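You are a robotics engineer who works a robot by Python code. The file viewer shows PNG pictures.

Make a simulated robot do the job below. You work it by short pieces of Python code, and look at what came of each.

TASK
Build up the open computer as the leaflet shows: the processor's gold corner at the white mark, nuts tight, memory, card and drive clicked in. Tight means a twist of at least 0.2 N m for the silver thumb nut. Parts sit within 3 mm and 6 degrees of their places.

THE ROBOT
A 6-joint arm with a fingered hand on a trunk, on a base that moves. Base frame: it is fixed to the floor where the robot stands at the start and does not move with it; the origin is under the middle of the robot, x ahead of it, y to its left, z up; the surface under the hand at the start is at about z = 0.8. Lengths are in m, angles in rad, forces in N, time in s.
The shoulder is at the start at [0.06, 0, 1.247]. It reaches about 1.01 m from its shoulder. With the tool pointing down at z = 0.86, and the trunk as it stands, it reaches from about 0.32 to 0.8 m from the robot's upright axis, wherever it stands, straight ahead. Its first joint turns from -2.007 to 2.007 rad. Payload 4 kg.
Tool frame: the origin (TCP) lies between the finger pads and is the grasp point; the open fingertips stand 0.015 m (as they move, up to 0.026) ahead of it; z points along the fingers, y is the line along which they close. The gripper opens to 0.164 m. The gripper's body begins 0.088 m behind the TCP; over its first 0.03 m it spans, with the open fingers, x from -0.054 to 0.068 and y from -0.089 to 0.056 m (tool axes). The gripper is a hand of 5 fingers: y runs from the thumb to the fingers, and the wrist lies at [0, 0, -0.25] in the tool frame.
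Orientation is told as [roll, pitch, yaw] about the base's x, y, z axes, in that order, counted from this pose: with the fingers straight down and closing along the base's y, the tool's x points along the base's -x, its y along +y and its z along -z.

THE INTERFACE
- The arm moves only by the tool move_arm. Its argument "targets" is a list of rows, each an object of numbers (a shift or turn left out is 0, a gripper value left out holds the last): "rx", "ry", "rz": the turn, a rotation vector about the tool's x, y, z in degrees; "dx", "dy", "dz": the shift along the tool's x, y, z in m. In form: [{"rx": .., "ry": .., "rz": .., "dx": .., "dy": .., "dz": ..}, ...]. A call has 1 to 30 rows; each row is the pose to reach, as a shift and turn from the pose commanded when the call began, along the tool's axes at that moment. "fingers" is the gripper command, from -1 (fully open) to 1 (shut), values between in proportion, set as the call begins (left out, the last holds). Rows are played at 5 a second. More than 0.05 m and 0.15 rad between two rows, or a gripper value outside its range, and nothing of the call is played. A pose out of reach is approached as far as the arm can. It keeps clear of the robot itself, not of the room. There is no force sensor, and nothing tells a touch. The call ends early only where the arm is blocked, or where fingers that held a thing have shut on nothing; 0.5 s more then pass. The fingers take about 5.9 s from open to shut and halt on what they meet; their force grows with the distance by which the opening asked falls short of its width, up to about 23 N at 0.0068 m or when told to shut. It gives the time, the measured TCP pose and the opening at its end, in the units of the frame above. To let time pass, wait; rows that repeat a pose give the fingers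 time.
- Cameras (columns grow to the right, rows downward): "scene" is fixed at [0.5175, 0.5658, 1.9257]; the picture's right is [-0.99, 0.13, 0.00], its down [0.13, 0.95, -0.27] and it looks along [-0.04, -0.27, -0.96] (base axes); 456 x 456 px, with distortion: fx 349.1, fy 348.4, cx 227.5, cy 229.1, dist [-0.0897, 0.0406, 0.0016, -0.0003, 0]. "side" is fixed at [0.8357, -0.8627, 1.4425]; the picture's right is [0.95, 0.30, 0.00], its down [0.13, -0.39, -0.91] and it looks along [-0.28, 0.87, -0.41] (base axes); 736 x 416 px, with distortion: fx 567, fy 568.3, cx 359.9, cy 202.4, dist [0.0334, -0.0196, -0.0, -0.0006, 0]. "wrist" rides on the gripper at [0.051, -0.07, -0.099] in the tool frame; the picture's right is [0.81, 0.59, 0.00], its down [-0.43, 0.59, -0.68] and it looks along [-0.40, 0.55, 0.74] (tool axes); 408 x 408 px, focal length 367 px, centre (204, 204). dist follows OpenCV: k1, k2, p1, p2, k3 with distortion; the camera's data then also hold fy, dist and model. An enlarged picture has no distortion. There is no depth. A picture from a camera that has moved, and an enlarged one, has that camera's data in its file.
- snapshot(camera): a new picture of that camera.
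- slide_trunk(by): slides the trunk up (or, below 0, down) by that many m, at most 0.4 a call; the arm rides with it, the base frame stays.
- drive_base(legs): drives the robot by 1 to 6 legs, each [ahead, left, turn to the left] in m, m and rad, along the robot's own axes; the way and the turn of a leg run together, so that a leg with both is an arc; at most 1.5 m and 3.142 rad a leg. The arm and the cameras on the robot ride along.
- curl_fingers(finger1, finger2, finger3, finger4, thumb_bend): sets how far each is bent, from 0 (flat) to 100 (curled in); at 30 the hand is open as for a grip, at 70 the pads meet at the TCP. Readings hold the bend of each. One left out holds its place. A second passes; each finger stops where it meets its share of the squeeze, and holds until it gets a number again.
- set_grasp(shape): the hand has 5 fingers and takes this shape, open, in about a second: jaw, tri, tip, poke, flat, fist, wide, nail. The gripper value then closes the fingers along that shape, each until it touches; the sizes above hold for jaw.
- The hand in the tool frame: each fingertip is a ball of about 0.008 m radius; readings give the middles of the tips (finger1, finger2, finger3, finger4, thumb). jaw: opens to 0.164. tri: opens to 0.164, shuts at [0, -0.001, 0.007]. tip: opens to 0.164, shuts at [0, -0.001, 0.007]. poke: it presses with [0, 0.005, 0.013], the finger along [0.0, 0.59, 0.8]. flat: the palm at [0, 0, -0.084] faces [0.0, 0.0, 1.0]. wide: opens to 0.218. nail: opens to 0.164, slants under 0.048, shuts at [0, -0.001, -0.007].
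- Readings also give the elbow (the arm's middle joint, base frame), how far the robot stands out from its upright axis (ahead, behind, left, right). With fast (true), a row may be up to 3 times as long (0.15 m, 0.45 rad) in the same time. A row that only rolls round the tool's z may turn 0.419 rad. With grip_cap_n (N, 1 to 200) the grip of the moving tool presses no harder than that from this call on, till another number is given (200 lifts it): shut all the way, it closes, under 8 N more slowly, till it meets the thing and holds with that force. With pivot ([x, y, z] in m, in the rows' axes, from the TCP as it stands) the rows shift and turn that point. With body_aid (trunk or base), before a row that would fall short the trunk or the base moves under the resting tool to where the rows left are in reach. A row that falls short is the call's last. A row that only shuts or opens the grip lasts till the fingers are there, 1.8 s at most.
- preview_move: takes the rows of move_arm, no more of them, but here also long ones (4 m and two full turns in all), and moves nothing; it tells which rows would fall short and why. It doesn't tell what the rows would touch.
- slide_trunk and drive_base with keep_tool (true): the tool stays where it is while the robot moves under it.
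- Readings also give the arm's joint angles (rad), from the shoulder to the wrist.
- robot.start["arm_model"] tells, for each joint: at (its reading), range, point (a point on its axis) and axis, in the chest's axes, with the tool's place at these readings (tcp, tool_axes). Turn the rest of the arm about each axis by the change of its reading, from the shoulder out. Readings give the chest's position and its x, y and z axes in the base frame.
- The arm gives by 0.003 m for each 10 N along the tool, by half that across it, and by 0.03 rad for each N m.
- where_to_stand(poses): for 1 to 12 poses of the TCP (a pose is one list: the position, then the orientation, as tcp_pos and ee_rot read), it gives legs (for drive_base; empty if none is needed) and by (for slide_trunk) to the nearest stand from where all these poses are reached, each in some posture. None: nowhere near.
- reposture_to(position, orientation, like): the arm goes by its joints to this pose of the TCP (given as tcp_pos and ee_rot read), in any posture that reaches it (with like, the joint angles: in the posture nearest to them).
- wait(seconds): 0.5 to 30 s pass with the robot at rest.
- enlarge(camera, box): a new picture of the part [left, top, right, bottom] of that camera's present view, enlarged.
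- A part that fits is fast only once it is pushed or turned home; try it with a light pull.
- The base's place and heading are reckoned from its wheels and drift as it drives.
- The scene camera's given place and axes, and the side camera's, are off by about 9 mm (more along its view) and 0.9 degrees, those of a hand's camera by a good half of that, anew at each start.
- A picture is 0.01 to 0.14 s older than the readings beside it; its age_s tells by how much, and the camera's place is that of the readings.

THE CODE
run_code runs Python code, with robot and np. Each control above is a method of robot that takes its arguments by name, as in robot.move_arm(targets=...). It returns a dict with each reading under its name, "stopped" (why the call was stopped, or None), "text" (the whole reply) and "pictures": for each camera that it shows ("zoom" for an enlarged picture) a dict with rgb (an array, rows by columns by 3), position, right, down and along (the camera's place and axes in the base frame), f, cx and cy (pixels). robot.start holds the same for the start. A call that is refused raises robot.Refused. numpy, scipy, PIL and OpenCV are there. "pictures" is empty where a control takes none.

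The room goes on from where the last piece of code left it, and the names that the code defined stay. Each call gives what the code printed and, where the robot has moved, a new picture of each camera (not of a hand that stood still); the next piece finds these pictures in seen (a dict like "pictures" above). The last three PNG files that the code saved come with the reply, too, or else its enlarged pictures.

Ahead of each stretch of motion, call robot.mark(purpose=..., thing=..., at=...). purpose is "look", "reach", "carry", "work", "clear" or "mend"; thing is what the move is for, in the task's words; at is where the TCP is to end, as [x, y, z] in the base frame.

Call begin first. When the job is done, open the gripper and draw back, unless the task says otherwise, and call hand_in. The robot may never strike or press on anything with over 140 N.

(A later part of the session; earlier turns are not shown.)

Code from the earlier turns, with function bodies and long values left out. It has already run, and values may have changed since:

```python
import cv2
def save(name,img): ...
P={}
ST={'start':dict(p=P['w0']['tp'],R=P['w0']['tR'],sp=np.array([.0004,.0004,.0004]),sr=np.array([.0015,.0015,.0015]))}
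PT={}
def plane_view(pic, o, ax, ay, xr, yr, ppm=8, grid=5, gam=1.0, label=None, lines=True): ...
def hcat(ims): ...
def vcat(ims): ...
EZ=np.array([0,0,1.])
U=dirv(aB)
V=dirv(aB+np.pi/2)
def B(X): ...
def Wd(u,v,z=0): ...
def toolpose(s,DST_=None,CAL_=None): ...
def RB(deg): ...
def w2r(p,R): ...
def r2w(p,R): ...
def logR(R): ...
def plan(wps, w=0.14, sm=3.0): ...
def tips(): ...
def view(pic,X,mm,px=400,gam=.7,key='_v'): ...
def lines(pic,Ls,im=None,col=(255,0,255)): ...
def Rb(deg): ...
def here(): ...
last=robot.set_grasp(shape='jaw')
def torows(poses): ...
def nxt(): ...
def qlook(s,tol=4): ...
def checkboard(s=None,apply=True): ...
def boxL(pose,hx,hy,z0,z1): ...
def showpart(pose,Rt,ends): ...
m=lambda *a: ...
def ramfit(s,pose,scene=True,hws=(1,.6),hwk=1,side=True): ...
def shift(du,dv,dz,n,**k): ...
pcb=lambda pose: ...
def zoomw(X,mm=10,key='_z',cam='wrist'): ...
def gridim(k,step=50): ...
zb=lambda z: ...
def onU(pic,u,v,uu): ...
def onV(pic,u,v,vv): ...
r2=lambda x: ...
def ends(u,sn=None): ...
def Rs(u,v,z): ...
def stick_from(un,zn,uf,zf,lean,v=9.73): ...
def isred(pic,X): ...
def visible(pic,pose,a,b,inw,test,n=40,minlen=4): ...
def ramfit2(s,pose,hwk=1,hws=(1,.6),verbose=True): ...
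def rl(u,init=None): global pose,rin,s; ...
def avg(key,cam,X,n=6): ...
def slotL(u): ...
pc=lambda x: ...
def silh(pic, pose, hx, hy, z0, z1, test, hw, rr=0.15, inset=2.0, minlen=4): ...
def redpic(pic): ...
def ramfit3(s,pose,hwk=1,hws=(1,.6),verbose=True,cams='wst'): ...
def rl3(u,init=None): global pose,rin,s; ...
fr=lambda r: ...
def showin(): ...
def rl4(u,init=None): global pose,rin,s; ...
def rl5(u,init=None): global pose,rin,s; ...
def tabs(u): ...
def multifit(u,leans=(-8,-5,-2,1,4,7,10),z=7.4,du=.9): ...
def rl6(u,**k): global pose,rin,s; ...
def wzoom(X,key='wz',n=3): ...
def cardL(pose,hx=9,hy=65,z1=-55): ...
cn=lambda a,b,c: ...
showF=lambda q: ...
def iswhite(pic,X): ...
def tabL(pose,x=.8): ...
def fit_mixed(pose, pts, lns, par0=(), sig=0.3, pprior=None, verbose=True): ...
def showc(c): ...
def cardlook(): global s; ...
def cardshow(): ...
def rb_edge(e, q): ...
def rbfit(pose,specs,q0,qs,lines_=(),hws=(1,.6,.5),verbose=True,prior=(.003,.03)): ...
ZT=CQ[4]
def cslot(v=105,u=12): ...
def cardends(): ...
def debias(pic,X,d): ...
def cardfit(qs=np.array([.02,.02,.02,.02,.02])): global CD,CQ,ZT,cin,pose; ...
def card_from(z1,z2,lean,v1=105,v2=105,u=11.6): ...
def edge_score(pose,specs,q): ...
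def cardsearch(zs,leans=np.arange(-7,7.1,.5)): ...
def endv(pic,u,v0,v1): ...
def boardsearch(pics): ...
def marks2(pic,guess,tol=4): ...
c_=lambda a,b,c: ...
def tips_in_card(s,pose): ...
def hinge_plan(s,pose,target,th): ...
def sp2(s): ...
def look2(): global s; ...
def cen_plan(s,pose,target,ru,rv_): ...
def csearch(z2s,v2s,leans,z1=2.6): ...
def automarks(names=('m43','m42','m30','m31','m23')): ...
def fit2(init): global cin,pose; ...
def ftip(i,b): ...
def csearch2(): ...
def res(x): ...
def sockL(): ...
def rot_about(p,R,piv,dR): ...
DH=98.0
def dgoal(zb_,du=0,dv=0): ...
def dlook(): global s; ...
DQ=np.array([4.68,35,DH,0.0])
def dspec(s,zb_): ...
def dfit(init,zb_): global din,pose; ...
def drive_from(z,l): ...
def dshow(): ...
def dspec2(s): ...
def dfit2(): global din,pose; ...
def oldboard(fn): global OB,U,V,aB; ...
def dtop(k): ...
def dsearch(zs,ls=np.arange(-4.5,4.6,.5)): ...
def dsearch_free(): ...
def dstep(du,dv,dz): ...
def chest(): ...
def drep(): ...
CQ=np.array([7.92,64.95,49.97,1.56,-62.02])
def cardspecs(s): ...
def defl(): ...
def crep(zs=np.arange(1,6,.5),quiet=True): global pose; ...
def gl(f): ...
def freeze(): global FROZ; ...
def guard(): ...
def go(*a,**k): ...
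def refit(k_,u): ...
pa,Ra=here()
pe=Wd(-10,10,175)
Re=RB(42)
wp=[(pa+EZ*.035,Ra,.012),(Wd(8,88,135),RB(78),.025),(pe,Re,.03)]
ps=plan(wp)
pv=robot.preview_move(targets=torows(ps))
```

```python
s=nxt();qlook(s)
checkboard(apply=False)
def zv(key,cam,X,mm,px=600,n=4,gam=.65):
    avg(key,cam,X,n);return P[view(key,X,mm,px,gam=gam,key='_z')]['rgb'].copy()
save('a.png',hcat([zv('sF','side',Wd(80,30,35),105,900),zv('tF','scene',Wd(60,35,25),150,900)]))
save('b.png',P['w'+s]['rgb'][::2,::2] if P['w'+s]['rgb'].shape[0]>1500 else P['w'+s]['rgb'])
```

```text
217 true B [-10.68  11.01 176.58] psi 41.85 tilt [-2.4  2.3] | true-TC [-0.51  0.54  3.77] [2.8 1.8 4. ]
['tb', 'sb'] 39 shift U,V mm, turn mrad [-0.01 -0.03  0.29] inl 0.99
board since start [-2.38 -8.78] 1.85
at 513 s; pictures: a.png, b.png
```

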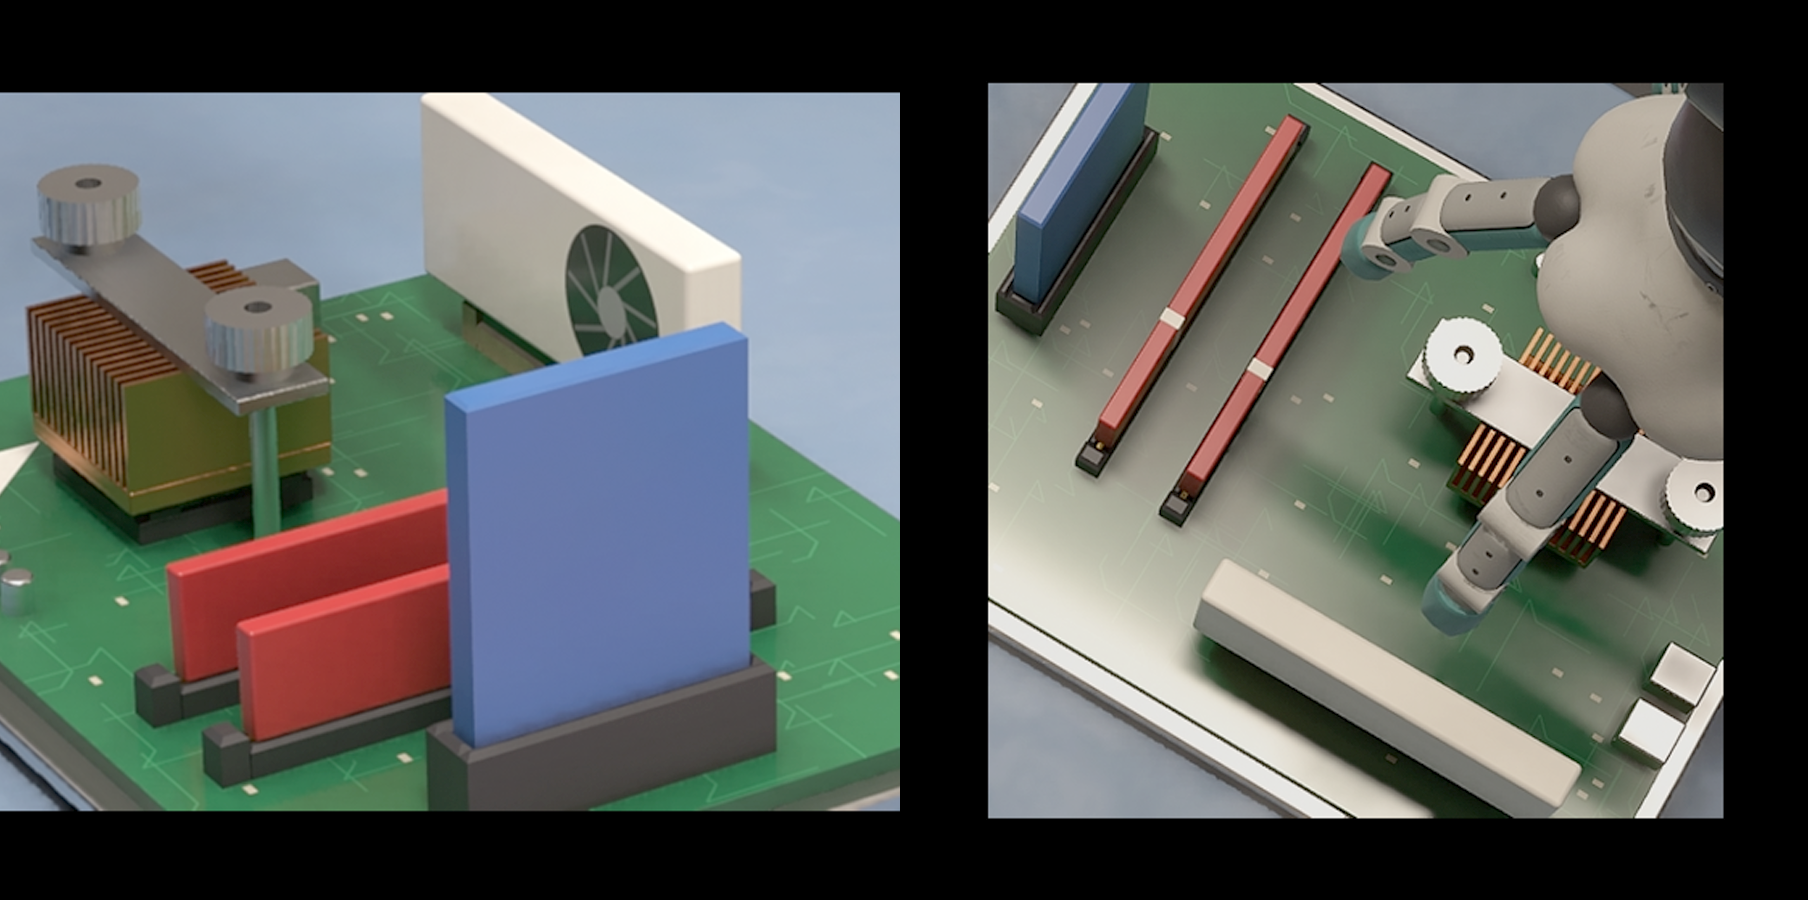

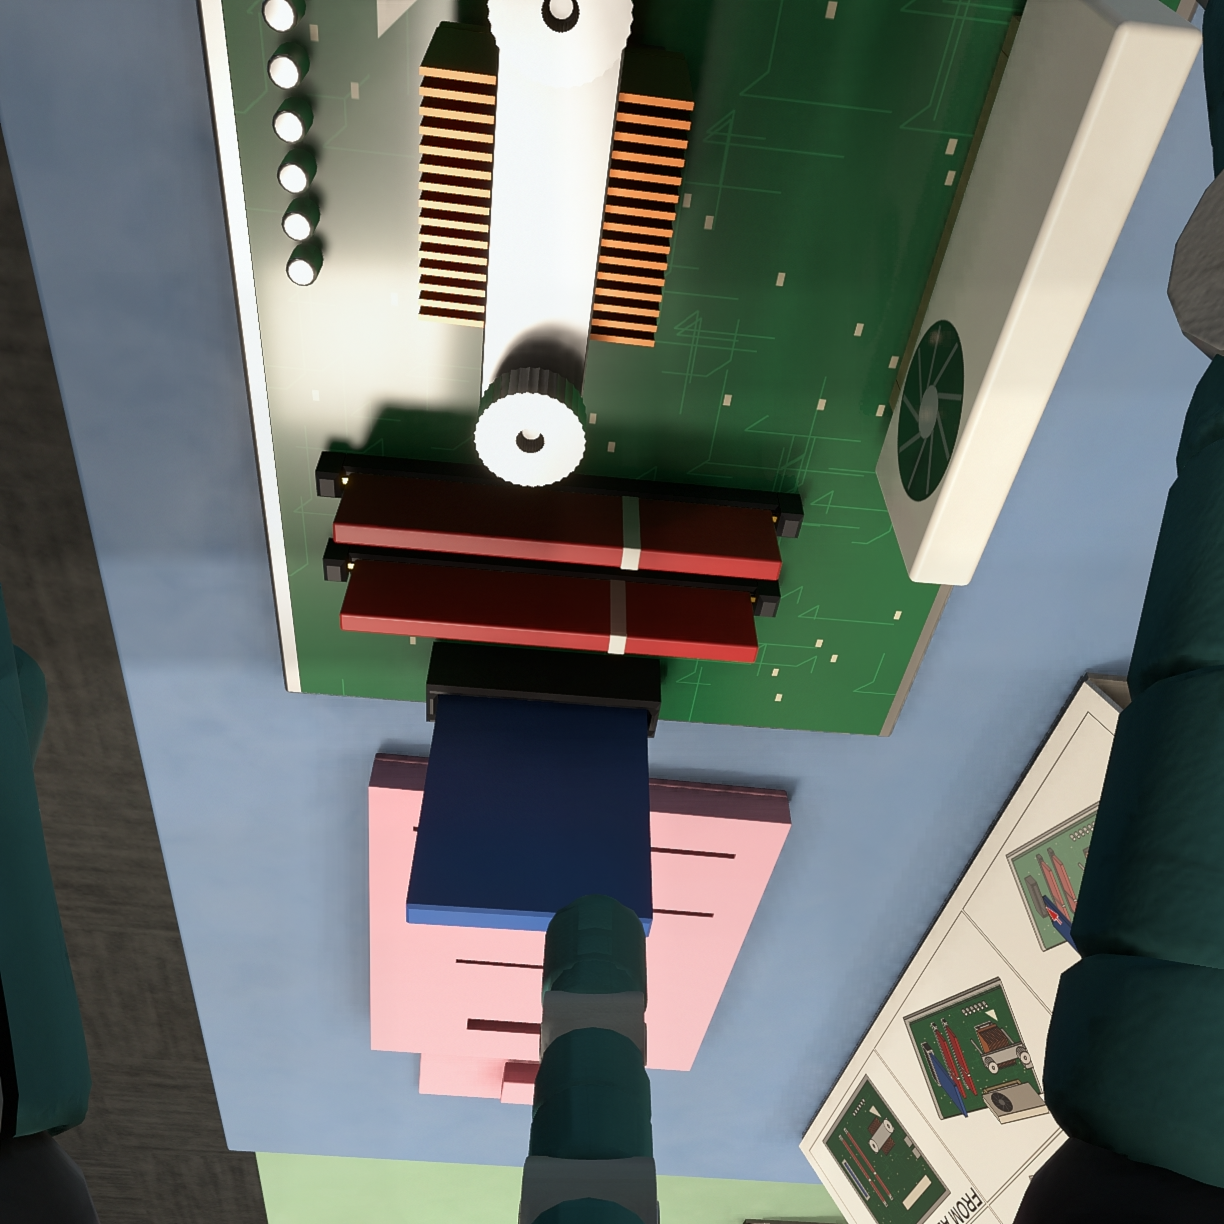

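```python
avg('sA','side',Wd(118,-25,20),5);avg('tA','scene',Wd(118,10,20),5)
debias('sA',Wd(118,-35,10),EZ*.0005-V*.0001);debias('tA',Wd(118,10,10),(-.2*U+.2*V)*.001)
wk='w'+s
SQ=np.array([3.5,62.5,26.45,.7]);STK={}
for u_ in (102.3,134.9):
    sp=[(wk,(1,(-58,-30),1),5),(wk,(1,(-25,12),1),5),(wk,(1,(27,58),1),5),(wk,((-2.5,2.5),1,1),5),(wk,((-2.5,2.5),-1,1),5),
        ('tA',(1,(-60,-48),1),3),('tA',(1,(-15,14),1),3),('tA',(1,(26,58),1),3),('tA',((-2.5,2.5),-1,1),3),
        ('sA',(-1,(-60,-35),1),3),('sA',(-1,(-30,-5),1),3),('sA',(-1,-1,(-20,-3)),3),('sA',(1,(-60,-50),-1),3)]
    c_=[(edge_score(stick_from(u_,z1,u_,z2,l_),sp,SQ),z1,z2,l_) for z1 in np.arange(1.5,6.1,.75) for z2 in np.arange(1.5,6.1,.75) for l_ in np.arange(-7,3.1,1)];b_=max(c_);print(np.round(b_,2))
    q_,_=rbfit(stick_from(u_,b_[1],u_,b_[2],b_[3]),sp,SQ,np.full(4,.05));showpart(q_,Rb(0),[(0,-65,-32.5),(0,65,-32.5)]);STK[u_]=q_
    print('  lean from top offset %.2f'%np.degrees(np.arcsin((B(q_[0])[0]-u_)/32.5)))
ims=[]
for k_,X_,mm_ in ((wk,Wd(118,10,22),80),('tA',Wd(118,10,22),80),('sA',Wd(118,-40,20),45)):
    v_=view(k_,X_,mm_,640,key='_a');im=None
    for q_ in STK.values(): im=lines(v_,boxL(q_,3.5,62.5,0,-26.45)[:1],im=im,col=(0,255,255))
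    ims.append(im)
save('a.png',hcat(ims))
save('b.png',vcat([hcat([P[view(wk,Wd(u_,v_,9),11,450,gam=.45,key='_c')]['rgb'] for v_ in(-55,75)]+[P[view('tA',Wd(u_,75,10),11,450,gam=.5,key='_c')]['rgb'],P[view('sA',Wd(u_,-55,9),11,450,gam=.5,key='_c')]['rgb']]) for u_ in STK]))
```

```text
[11.3   2.25  3.   -4.  ]
res [('w217', 0.02), ('w217', 0.0), ('w217', 0.0), ('w217', 0.07), ('w217', -0.09), ('tA', -0.1), ('tA', -0.06), ('tA', -0.02), ('tA', 0.42), ('sA', -0.03), ('sA', -0.16), ('sA', 0.21), ('sA', 0.03)] dims [ 3.49 62.75 26.45  0.68]
top B [100.09  10.18  35.01] rot U,V,Z deg [ 0.29 -4.31  0.13] ends [[102.69, -54.65, 2.28], [102.37, 75.34, 2.92]]
  lean from top offset -3.90
[ 9.59  2.25  3.   -2.  ]
res [('w217', -0.01), ('w217', 0.05), ('w217', -0.02), ('w217', 0.09), ('w217', -0.11), ('tA', -0.31), ('tA', -0.11), ('tA', 0.01), ('tA', 0.36), ('sA', -0.1), ('sA', -0.36), ('sA', 0.41), ('sA', 0.02)] dims [ 3.49 62.7  26.45  0.68]
top B [133.64  10.06  35.22] rot U,V,Z deg [ 0.51 -3.06  0.36] ends [[135.79, -54.64, 2.19], [134.95, 75.35, 3.34]]
  lean from top offset -2.23
at 513 s; pictures: a.png, b.png
```

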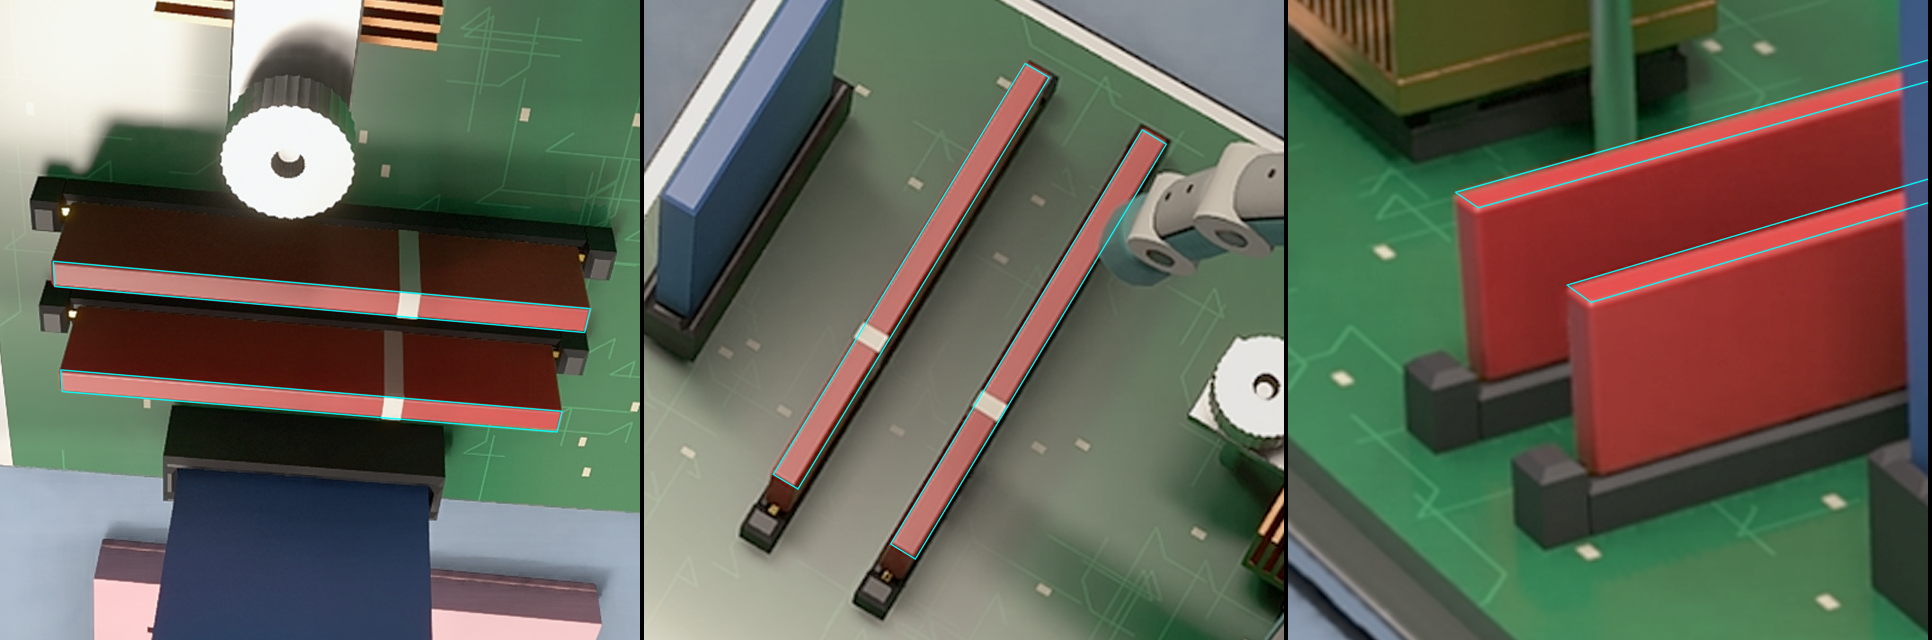

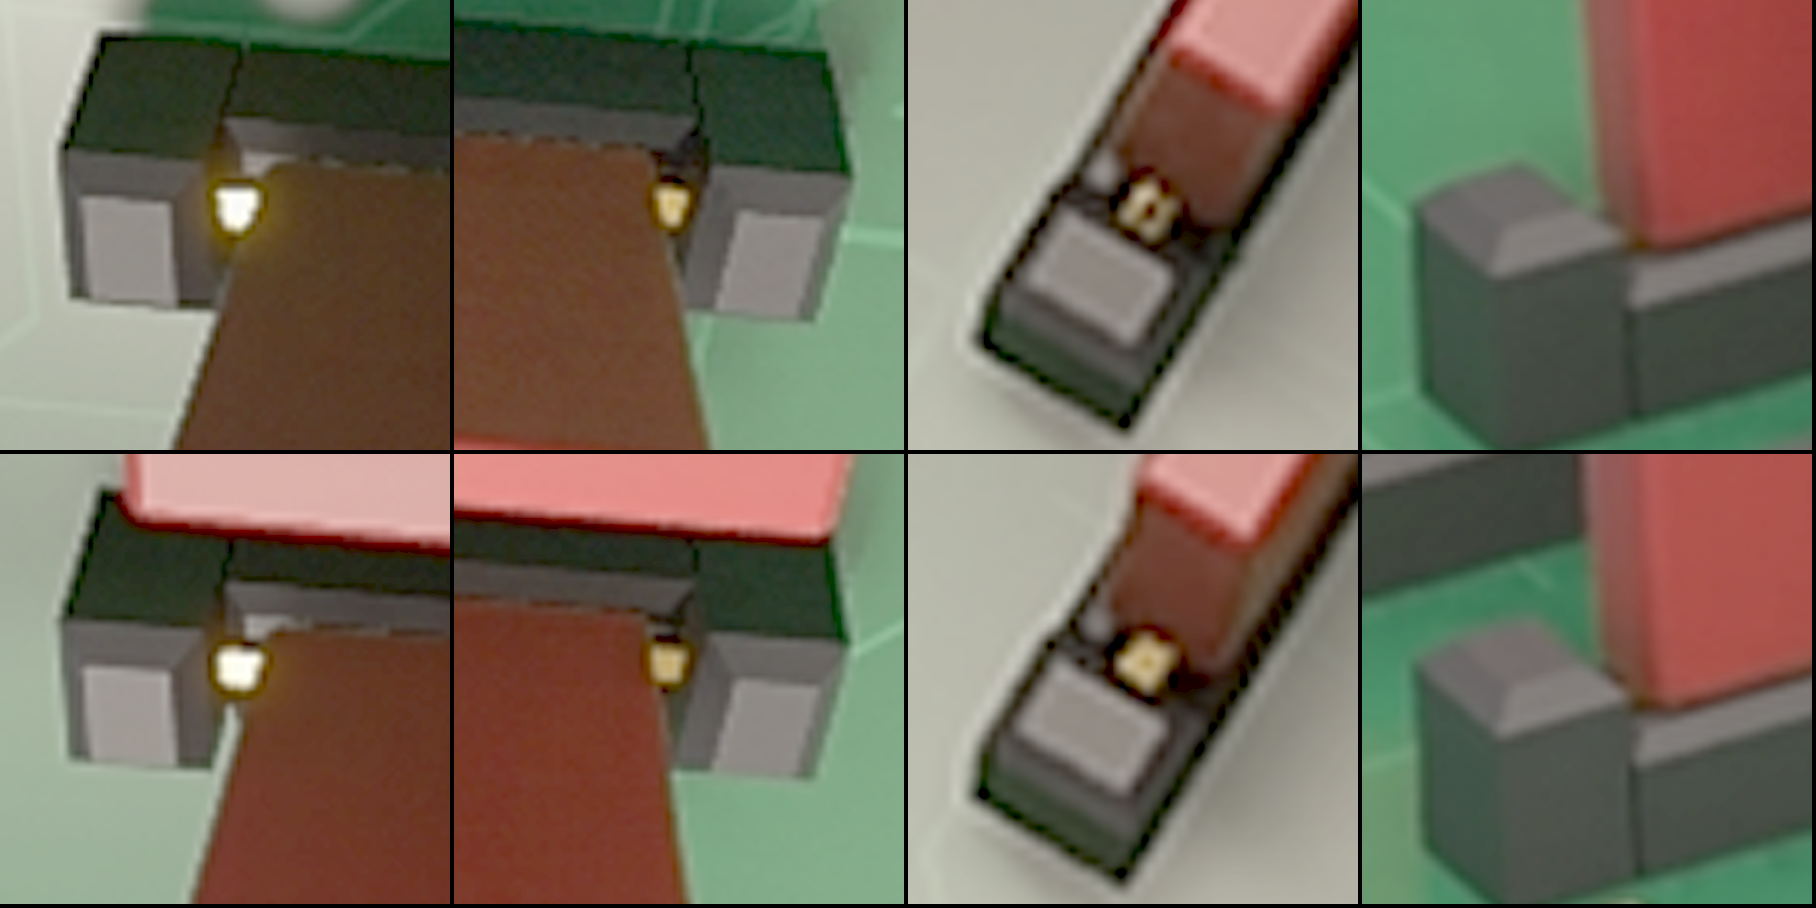

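```python
import time
t0_=time.time();s_keep=s
def load(k_):
    e=ST[k_];ca=np.array(e['r']['chest axes'][2][:2])*1000;dr=np.array(e['r']['tcp_pos'][:2]);dr/=np.linalg.norm(dr)
    return 'hand %s off %s chest %.2f'%(np.round(B(toolpose(k_)[0]),1),np.round(np.stack([U,V,EZ])@(w2r(*toolpose(k_))[0]-e['tc'][0])*1000,1),ca@dr)
def cfit(k_):
    sp,_=cardspecs(k_);debias('s'+k_,Wd(12,105,10),EZ*.0005-V*.0001);debias('t'+k_,Wd(12,105,10),(-.2*U+.2*V)*.001)
    c=[(edge_score(card_from(z+d,z-d,l),sp,CQ),z,d,l) for z in np.arange(2,8.1,1) for d in(-2,-1,0,1,2) for l in np.arange(-5,5.1,1) if z-abs(d)>1.5];b=max(c)
    q,_=rbfit(card_from(b[1]+b[2],b[1]-b[2],b[3]),sp,CQ,np.full(5,.005),verbose=False)
    en=[B(q[0]+q[1]@np.array(e)*.001) for e in [(0,-43,ZT),(0,43,ZT)]]
    print(k_,load(k_),'| score %.1f lean %.2f'%(b[0],-np.degrees(np.arcsin(q[1][:,2]@V))),np.round(en[0],2),np.round(en[1],2))
for k_ in range(155,164): oldboard(lambda:cfit(str(k_)))
for k_ in list(range(171,177))+[207,208,209]: cfit(str(k_))
print(time.time()-t0_)
for k_ in list(range(182,189))+list(range(191,207)):
    k_=str(k_)
    c=[(edge_score(drive_from(z,l),dspec(k_,5),DQ),z,l) for z in np.arange(3,11,1.) for l in np.arange(-4,4.1,.5)];b=max(c)
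    q,_=rbfit(drive_from(*b[1:]),dspec(k_,5),DQ,np.array([.05,.03,.02,.001]),verbose=False)
    print(k_,load(k_),'| score %.1f'%b[0],'bottom',np.round(B(q[0]+q[1]@m(0,0,-DH)),2),'rot',np.round(np.degrees(np.stack([U,V,EZ])@logR(q[1]@Rb(0).T)),2))
print(time.time()-t0_)
```

```text
155 hand [ 13.9 107.5  65.7] off [0.7 0.3 2.5] chest 1.58 | score 8.2 lean 0.89 [-31.34 105.05   8.72] [ 54.65 105.34   8.  ]
156 hand [ 14.3 108.6  66.5] off [1.  1.4 3.3] chest 1.65 | score 8.2 lean -3.16 [-30.9  104.77   7.77] [ 55.09 104.51   7.05]
157 hand [ 14.5 105.4  63.9] off [2.5 2.1 6.1] chest 1.15 | score 7.7 lean -1.77 [-31.41 104.65   7.13] [ 54.56 105.21   5.08]
158 hand [ 12.1 103.6  60.3] off [3.1 2.6 7. ] chest 1.35 | score 7.9 lean -3.20 [-30.96 104.96   2.29] [ 55.04 104.81   3.36]
159 hand [ 12.1 103.6  60.3] off [3.1 2.6 7.1] chest 1.35 | score 7.9 lean -3.35 [-31.25 104.91   2.21] [ 54.75 105.07   2.81]
160 hand [ 12.4 103.   59. ] off [2.9 3.9 8.6] chest 0.72 | score 7.9 lean -3.53 [-31.17 104.91   2.17] [ 54.83 105.03   2.44]
161 hand [ 12.7 100.7  60.5] off [ 1.5 -0.5 -0.5] chest 2.06 | score 8.0 lean -1.00 [-32.11 104.86   2.12] [ 53.88 105.83   0.94]
162 hand [ 12.5 100.5  60.9] off [ 1.6 -0.1 -1.3] chest 2.34 | score 7.9 lean -0.41 [-30.91 105.     2.45] [ 55.09 104.64   3.22]
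163 hand [11.6 99.8 60.3] off [ 0.7 -0.4  1.3] chest 1.65 | score 8.6 lean 1.81 [-31.32 105.05   2.51] [ 54.67 105.12   2.81]
171 hand [ 26.4 111.4 104.8] off [ 0.4 -0.3 -0.6] chest 1.98 | score 5.6 lean 6.96 [-31.27 106.1    1.93] [ 54.72 106.84   1.72]
172 hand [11.9 99.4 91.2] off [ 0.9 -0.9  1.8] chest 1.52 | score 7.8 lean 5.62 [-31.37 105.3    2.65] [ 54.63 105.51   2.27]
173 hand [ 12.7 102.7  60.7] off [ 1.5 -0.9  2.5] chest 1.66 | score 7.8 lean -2.58 [-31.13 105.05   2.36] [ 54.87 104.95   2.33]
174 hand [11.9 99.9 54.1] off [2.1 0.8 5.9] chest 1.02 | score 7.7 lean -0.55 [-31.14 105.07   2.02] [ 54.86 104.93   2.17]
175 hand [ 12.  100.5  55. ] off [ 1.2 -0.4  0.4] chest 1.59 | score 7.9 lean -0.97 [-31.23 105.04   2.  ] [ 54.77 105.04   2.07]
176 hand [12.7 99.9 54.3] off [ 1.9 -1.   1.7] chest 1.66 | score 9.1 lean 0.28 [-31.3  105.06   2.24] [ 54.7  105.29   2.03]
207 hand [ 11.3 101.   92.5] off [-0.7  0.   2.5] chest 1.52 | score 8.0 lean 0.27 [-31.35 105.06   2.29] [ 54.65 105.2    2.13]
208 hand [ 10.8 101.9  60.1] off [-1.8  1.3  2.6] chest 1.59 | score 8.5 lean 0.28 [-31.21 105.14   2.15] [ 54.79 105.18   2.11]
209 hand [ 11.2 102.5  60.2] off [-1.4  1.9  2.6] chest 1.59 | score 8.1 lean -3.19 [-31.48 104.95   2.  ] [ 54.52 105.23   1.69]
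12.788617849349976
182 hand [183.8   9.6  98.6] off [ 0.5 -0.3  3.1] chest 1.07 | score 8.4 bottom [182.07   9.89   3.87] rot [-0.05 -0.34 -0.02]
183 hand [183.9  10.3  93. ] off [0.1 0.6 3.6] chest 0.71 | score 8.3 bottom [181.89  10.06   3.41] rot [ 0.11  0.14 -0.01]
184 hand [183.4  11.7 126.9] off [1.  0.1 1.3] chest 1.16 | score 8.1 bottom [182.07   9.96   3.67] rot [0.04 0.02 0.25]
185 hand [184.   11.4 122.6] off [ 1.6  0.1 12.3] chest -0.81 | score 8.4 bottom [182.39   9.66   9.4 ] rot [-0.37 -0.21  0.55]
186 hand [183.5  10.3  99.2] off [-0.5  0.4  2.5] chest 0.85 | score 8.3 bottom [181.86  10.07   3.22] rot [ 0.09  0.12 -0.13]
187 hand [187.2  10.3 101.8] off [1.6 0.8 1.5] chest 1.07 | score 7.8 bottom [181.57   9.87   4.63] rot [-0.46  3.32 -0.43]
188 hand [182.9   8.8 103.9] off [ 1.5 -0.4  1.6] chest 1.29 | score 7.8 bottom [182.72   9.38   7.36] rot [ 0.03 -1.03  0.02]
191 hand [185.7   9.5 102.3] off [ 1.3 -0.7  1.8] chest 1.30 | score 8.6 bottom [182.67   9.54   6.83] rot [-0.02 -0.36  0.02]
192 hand [185.1  10.3 100.5] off [ 0.7 -0.3  1.3] chest 1.30 | score 8.5 bottom [182.31  10.26   5.  ] rot [ 0.   -0.52 -0.11]
193 hand [185.4  10.5  99.6] off [ 1.  -0.   1.9] chest 1.21 | score 8.7 bottom [182.09  10.26   4.48] rot [-0.14 -0.11  0.03]
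194 hand [185.1  11.1  98.5] off [0.7 0.5 2.2] chest 0.85 | score 8.4 bottom [182.07  10.04   3.59] rot [-0.44 -0.34 -0.04]
195 hand [185.5  10.2  98.4] off [ 1.2 -0.3  3.4] chest 0.89 | score 8.5 bottom [182.08   9.95   3.35] rot [-0.07 -0.09 -0.01]
196 hand [185.6  10.3  97.8] off [ 1.3 -0.2  4.3] chest 0.67 | score 8.4 bottom [182.11   9.93   3.37] rot [-0.07 -0.1   0.01]
197 hand [185.8  10.   98. ] off [ 1.4 -0.6  1.6] chest 1.16 | score 8.4 bottom [182.02   9.97   3.37] rot [ 0.06  0.04 -0.04]
198 hand [185.7  10.1  98.2] off [ 1.4 -0.5  1.2] chest 0.89 | score 8.5 bottom [182.04   9.98   3.36] rot [ 0.05  0.   -0.04]
199 hand [185.8  10.2  98.4] off [ 1.5 -0.3  0.9] chest 1.03 | score 8.4 bottom [182.06   9.96   3.36] rot [ 0.03  0.01 -0.02]
200 hand [185.8  10.3  98.4] off [ 1.5 -0.3  0.4] chest 0.94 | score 8.4 bottom [182.09   9.94   3.36] rot [ 0.03 -0.   -0.01]
201 hand [185.9  10.3  98.4] off [ 1.5 -0.3 -0. ] chest 1.21 | score 8.3 bottom [182.07   9.95   3.36] rot [ 0.03  0.01 -0.01]
202 hand [185.8  10.2  98.5] off [ 1.5 -0.3 -0.4] chest 1.21 | score 8.5 bottom [182.06   9.95   3.36] rot [ 0.03  0.01 -0.02]
203 hand [185.   10.8  96.7] off [0.7 0.2 0. ] chest 1.30 | score 8.0 bottom [182.31   9.9    3.57] rot [ 0.05 -0.14 -0.1 ]
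204 hand [185.1  10.7  96.7] off [ 0.7  0.1 -0. ] chest 1.30 | score 8.1 bottom [182.14   9.89   3.57] rot [ 0.04  0.   -0.02]
205 hand [186.5  10.8  96.6] off [ 2.1  0.2 -0.1] chest 1.43 | score 8.4 bottom [182.07   9.93   3.45] rot [ 0.07  0.01 -0.  ]
206 hand [185.1  10.7  96.6] off [ 0.8  0.1 -0.1] chest 1.30 | score 7.7 bottom [182.06   9.9    3.53] rot [ 0.02  0.07 -0.03]
19.911139965057373
at 513 s; pictures: none, as the robot has not moved
```

```python
s=s_keep
def zoomavg(cam,box,n=4):
    return np.mean([robot.enlarge(camera=cam,box=box)['pictures']['zoom']['rgb'].astype(float) for i in range(n)],0).astype(np.uint8)
ims=[]
for c_ in [(487,208),(542,236),(430,224),(470,247),(515,277)]:
    im=zoomavg('side',[c_[0]-61,c_[1]-34,c_[0]+61,c_[1]+35]);h_,w_=im.shape[:2]
    ims.append(cv2.resize(im[:,w_//2-h_//2:w_//2+h_//2],(640,640),interpolation=cv2.INTER_CUBIC))
save('a.png',vcat([hcat(ims[:3]),hcat(ims[3:])]))
save('b.png',hcat([cv2.resize(zoomavg('wrist',b_),(640,640),interpolation=cv2.INTER_CUBIC) for b_ in ([315,258,383,326],[292,315,360,383],[260,340,328,408])]))
```

```text
at 513 s; pictures: a.png, b.png
```

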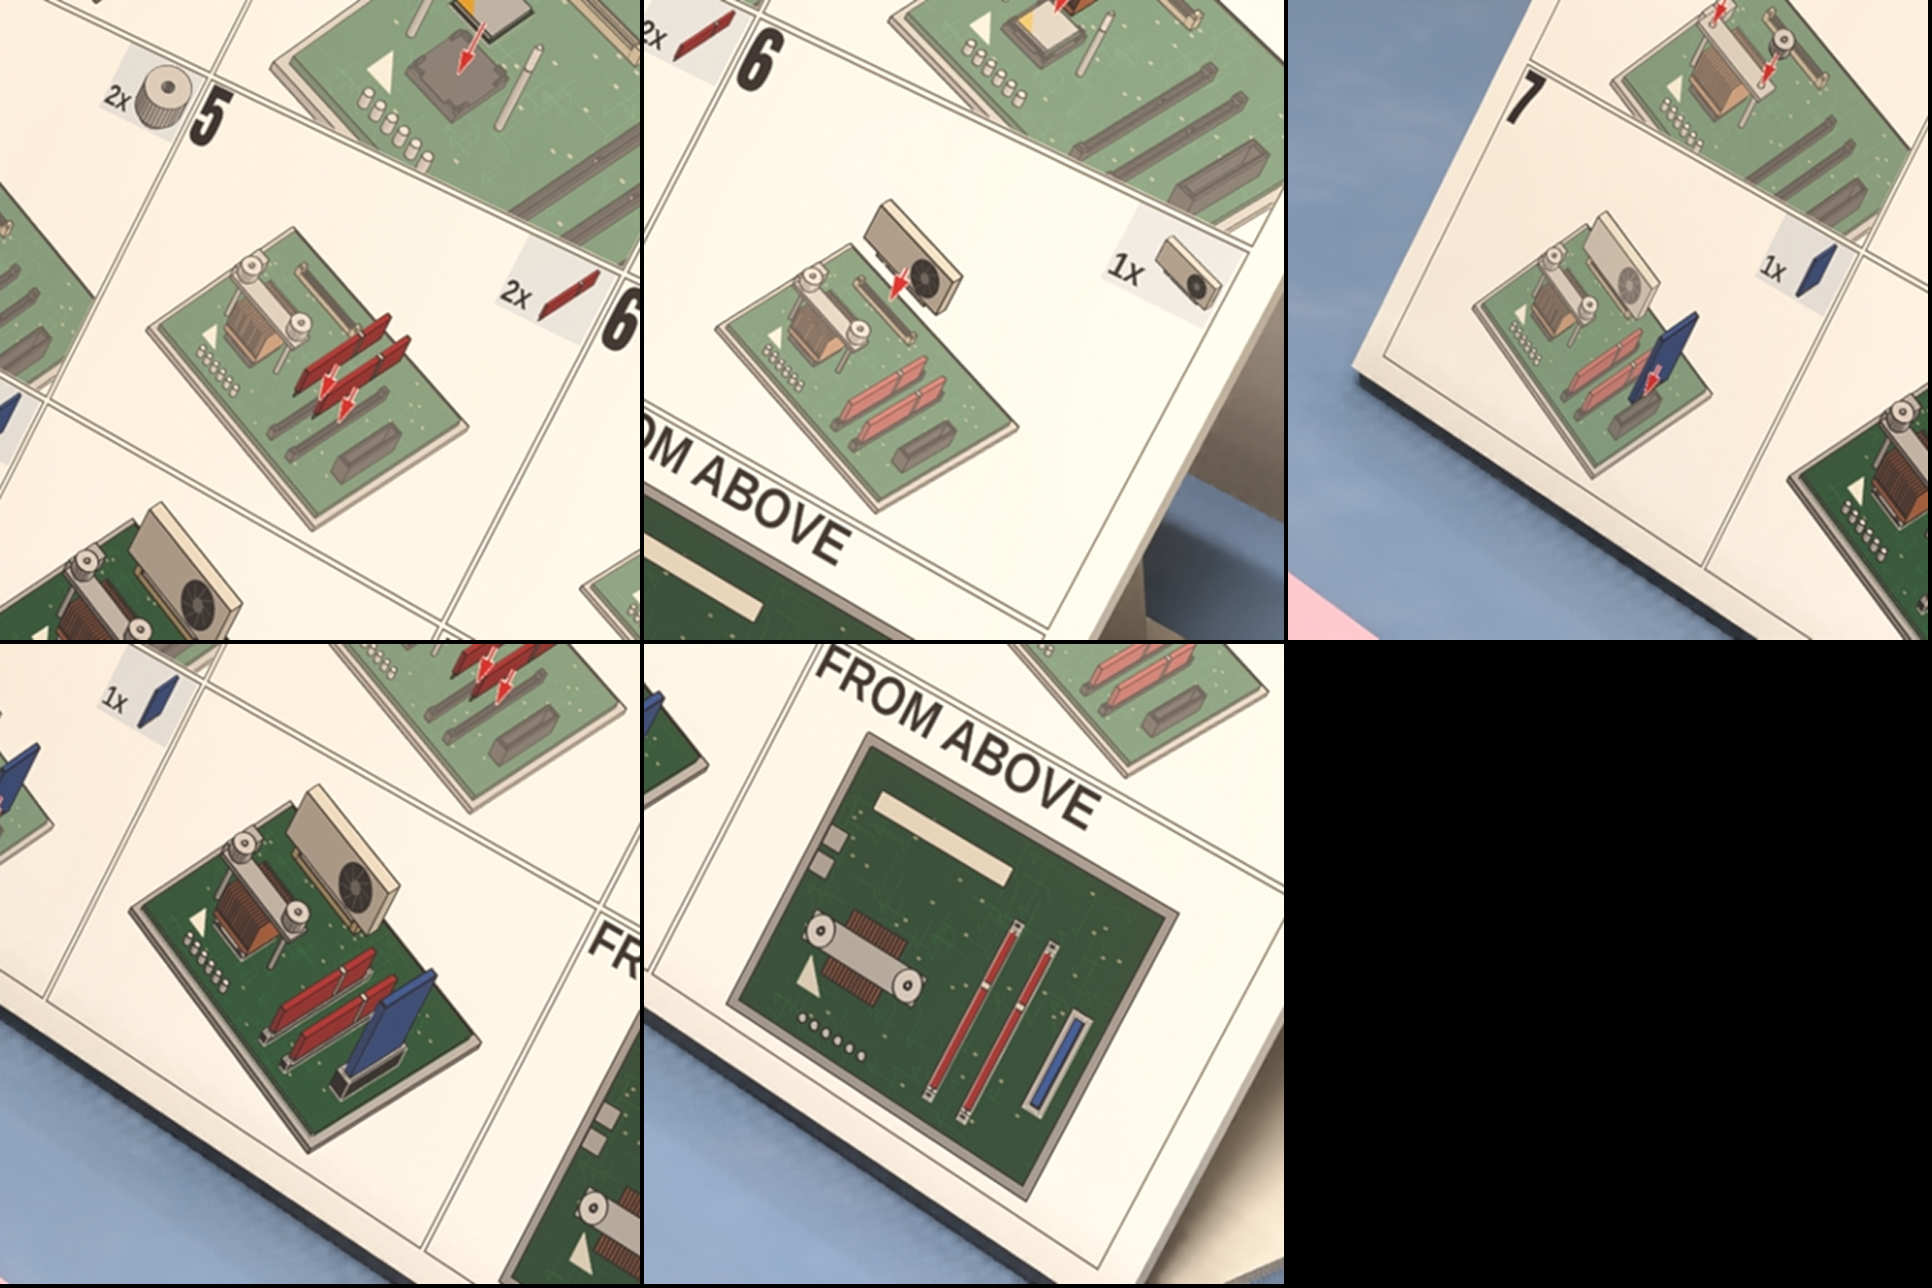

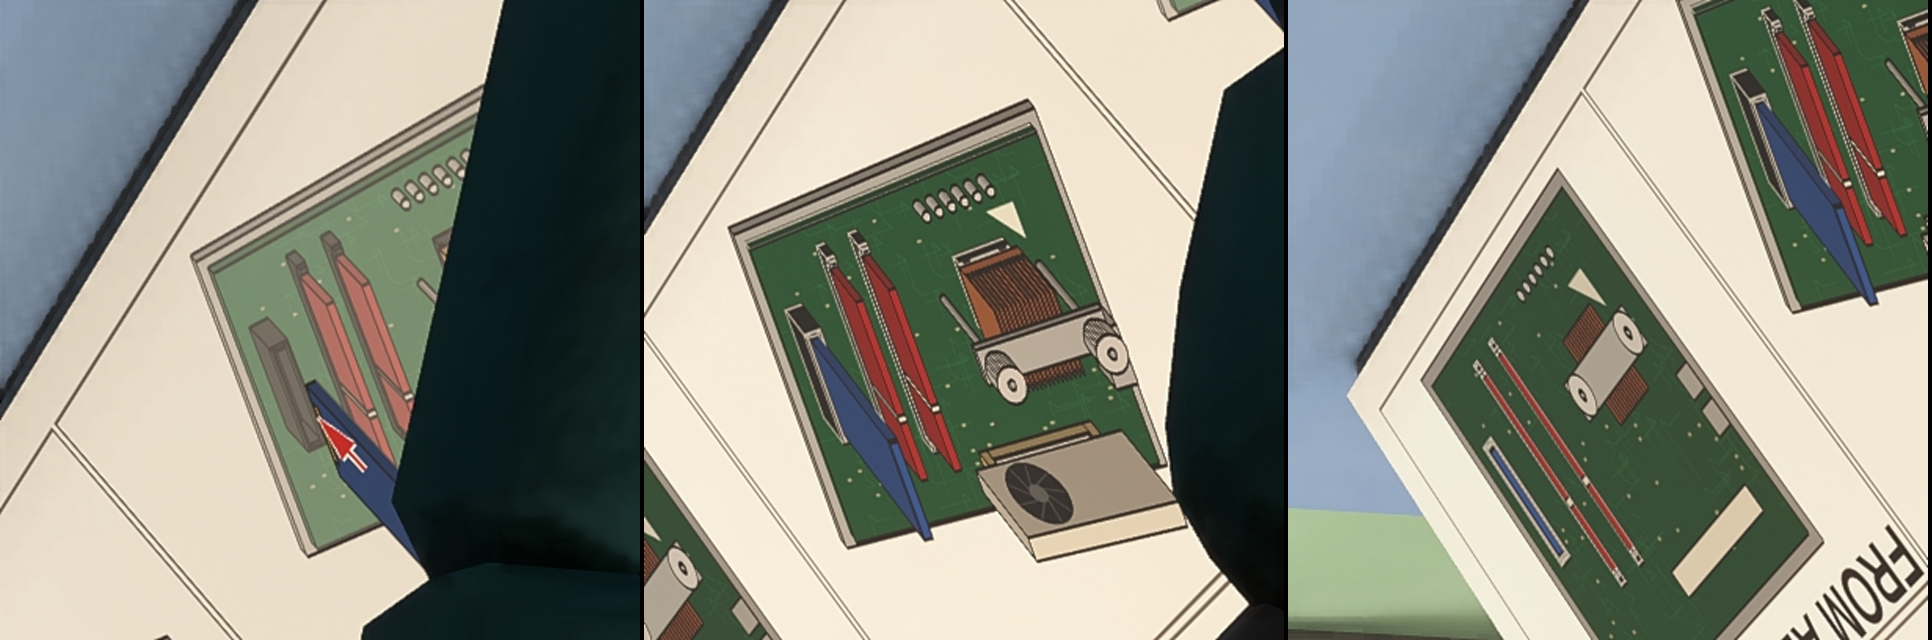

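```python
ims=[]
for k_ in ['s180','s189','w180','w189']:
    ims.append(P[view(k_,Wd(182,10,28),48,640,gam=.5,key='_a')]['rgb'].copy())
save('a.png',vcat([hcat(ims[:2]),hcat(ims[2:])]))
im=zoomavg('wrist',[318,270,386,338],8);h_=im.shape[0]
im2=zoomavg('side',[453-61,218-34,453+61,218+35],8);h2,w2=im2.shape[:2]
im3=zoomavg('scene',[76-38,222-38,76+38,222+38],6);im4=zoomavg('scene',[182-38,258-38,182+38,258+38],6)
save('b.png',vcat([hcat([cv2.resize(im[h_//4:3*h_//4,h_//4:3*h_//4],(700,700),interpolation=cv2.INTER_CUBIC),cv2.resize(im2[h2//2-h2//8:h2//2+h2//8,w2//2-h2//8:w2//2+h2//8],(700,700),interpolation=cv2.INTER_CUBIC)]),hcat([cv2.resize(i,(700,700),interpolation=cv2.INTER_CUBIC) for i in (im3,im4)])]))
```

```text
at 513 s; pictures: a.png, b.png
```

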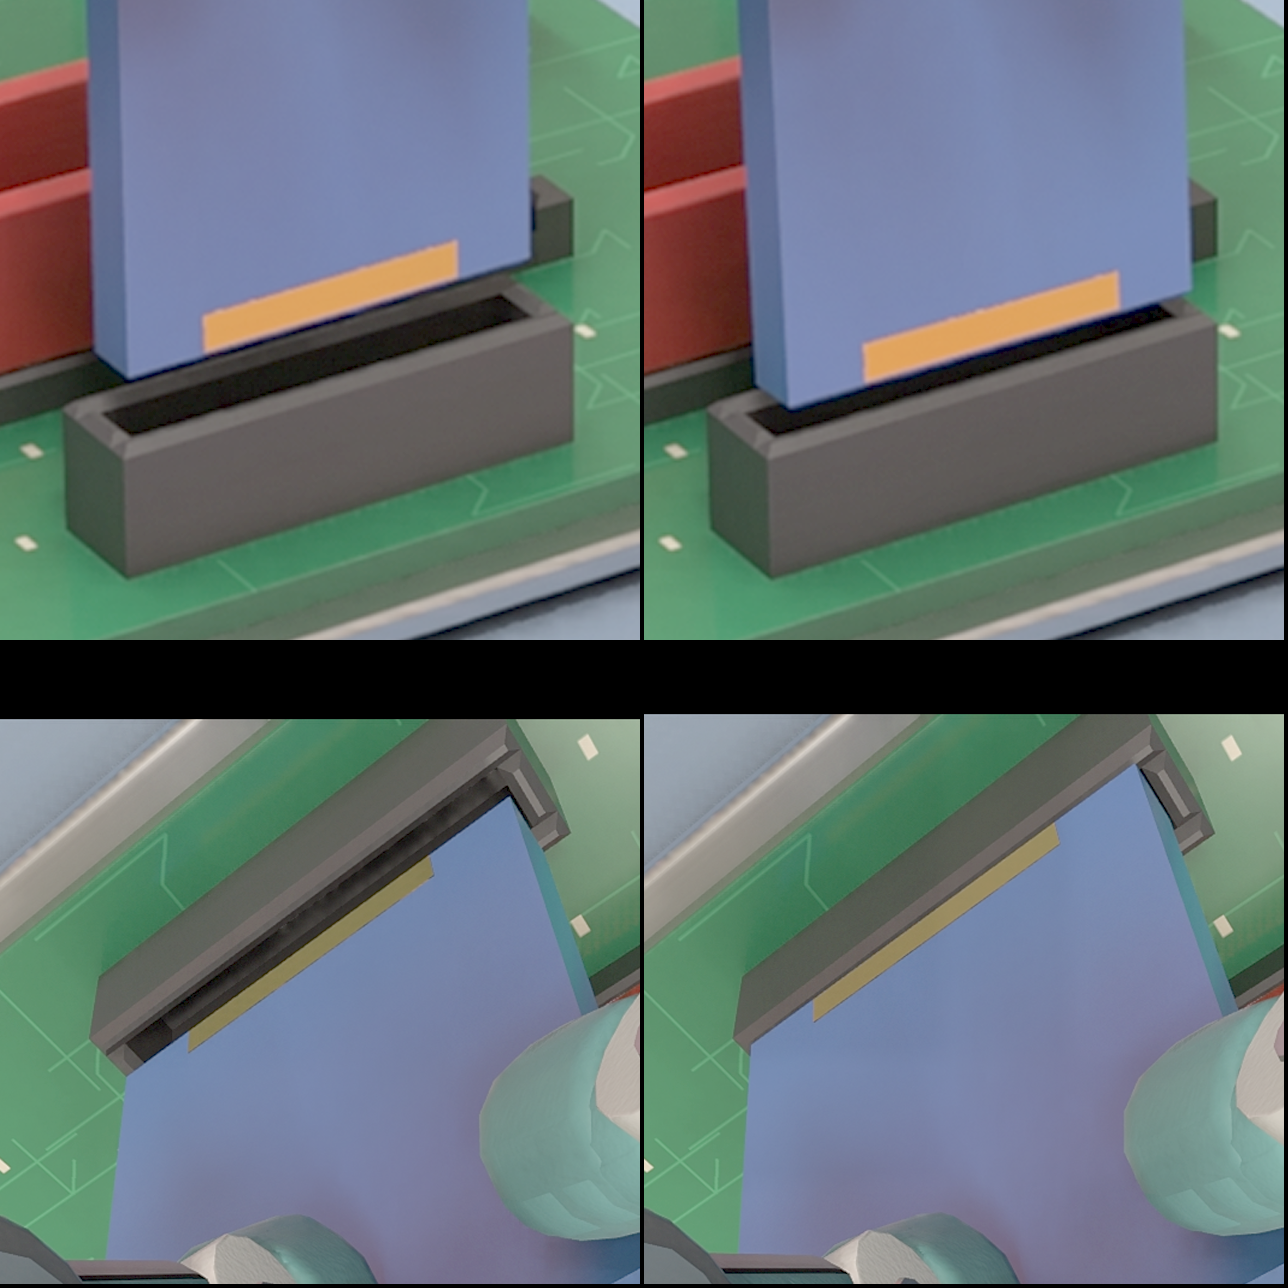

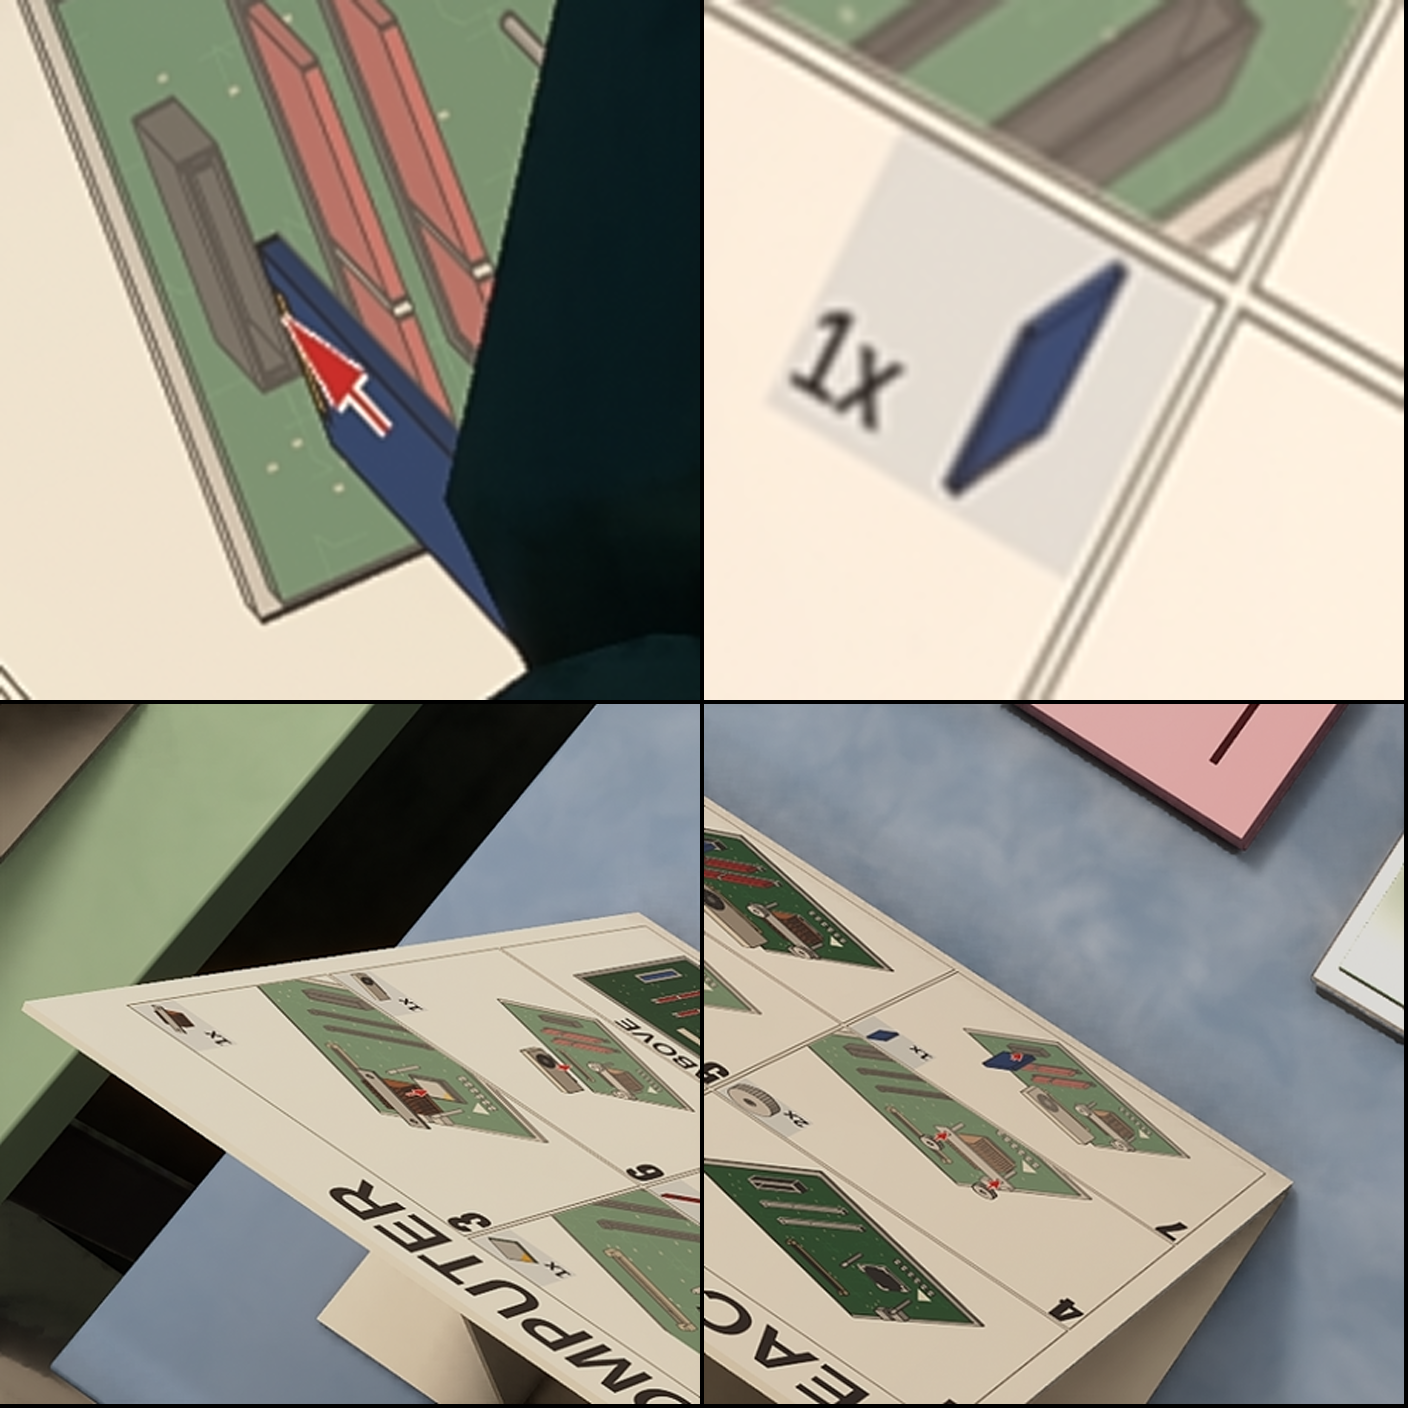

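```python
def strip(k_,u_):
    return oldboard(lambda:plane_view('s'+k_,Wd(u_+3.5,0,0),V,EZ,(-68,88),(-2,46),ppm=6,grid=0,gam=.6))
for nm,ks,u_ in (('a.png',[110,111,112,113,114,115,116,117,118,119],102.3),('b.png',[120,121,122,123,124,125,126,128,129,130],102.3),('c.png',[136,137,140,141,142,143,144,145,147,148],134.9)):
    ims=[strip(str(k_),u_) for k_ in ks];save(nm,vcat([hcat(ims[i:i+2]) for i in range(0,10,2)]))
```

```text
at 513 s; pictures: a.png, b.png, c.png
```

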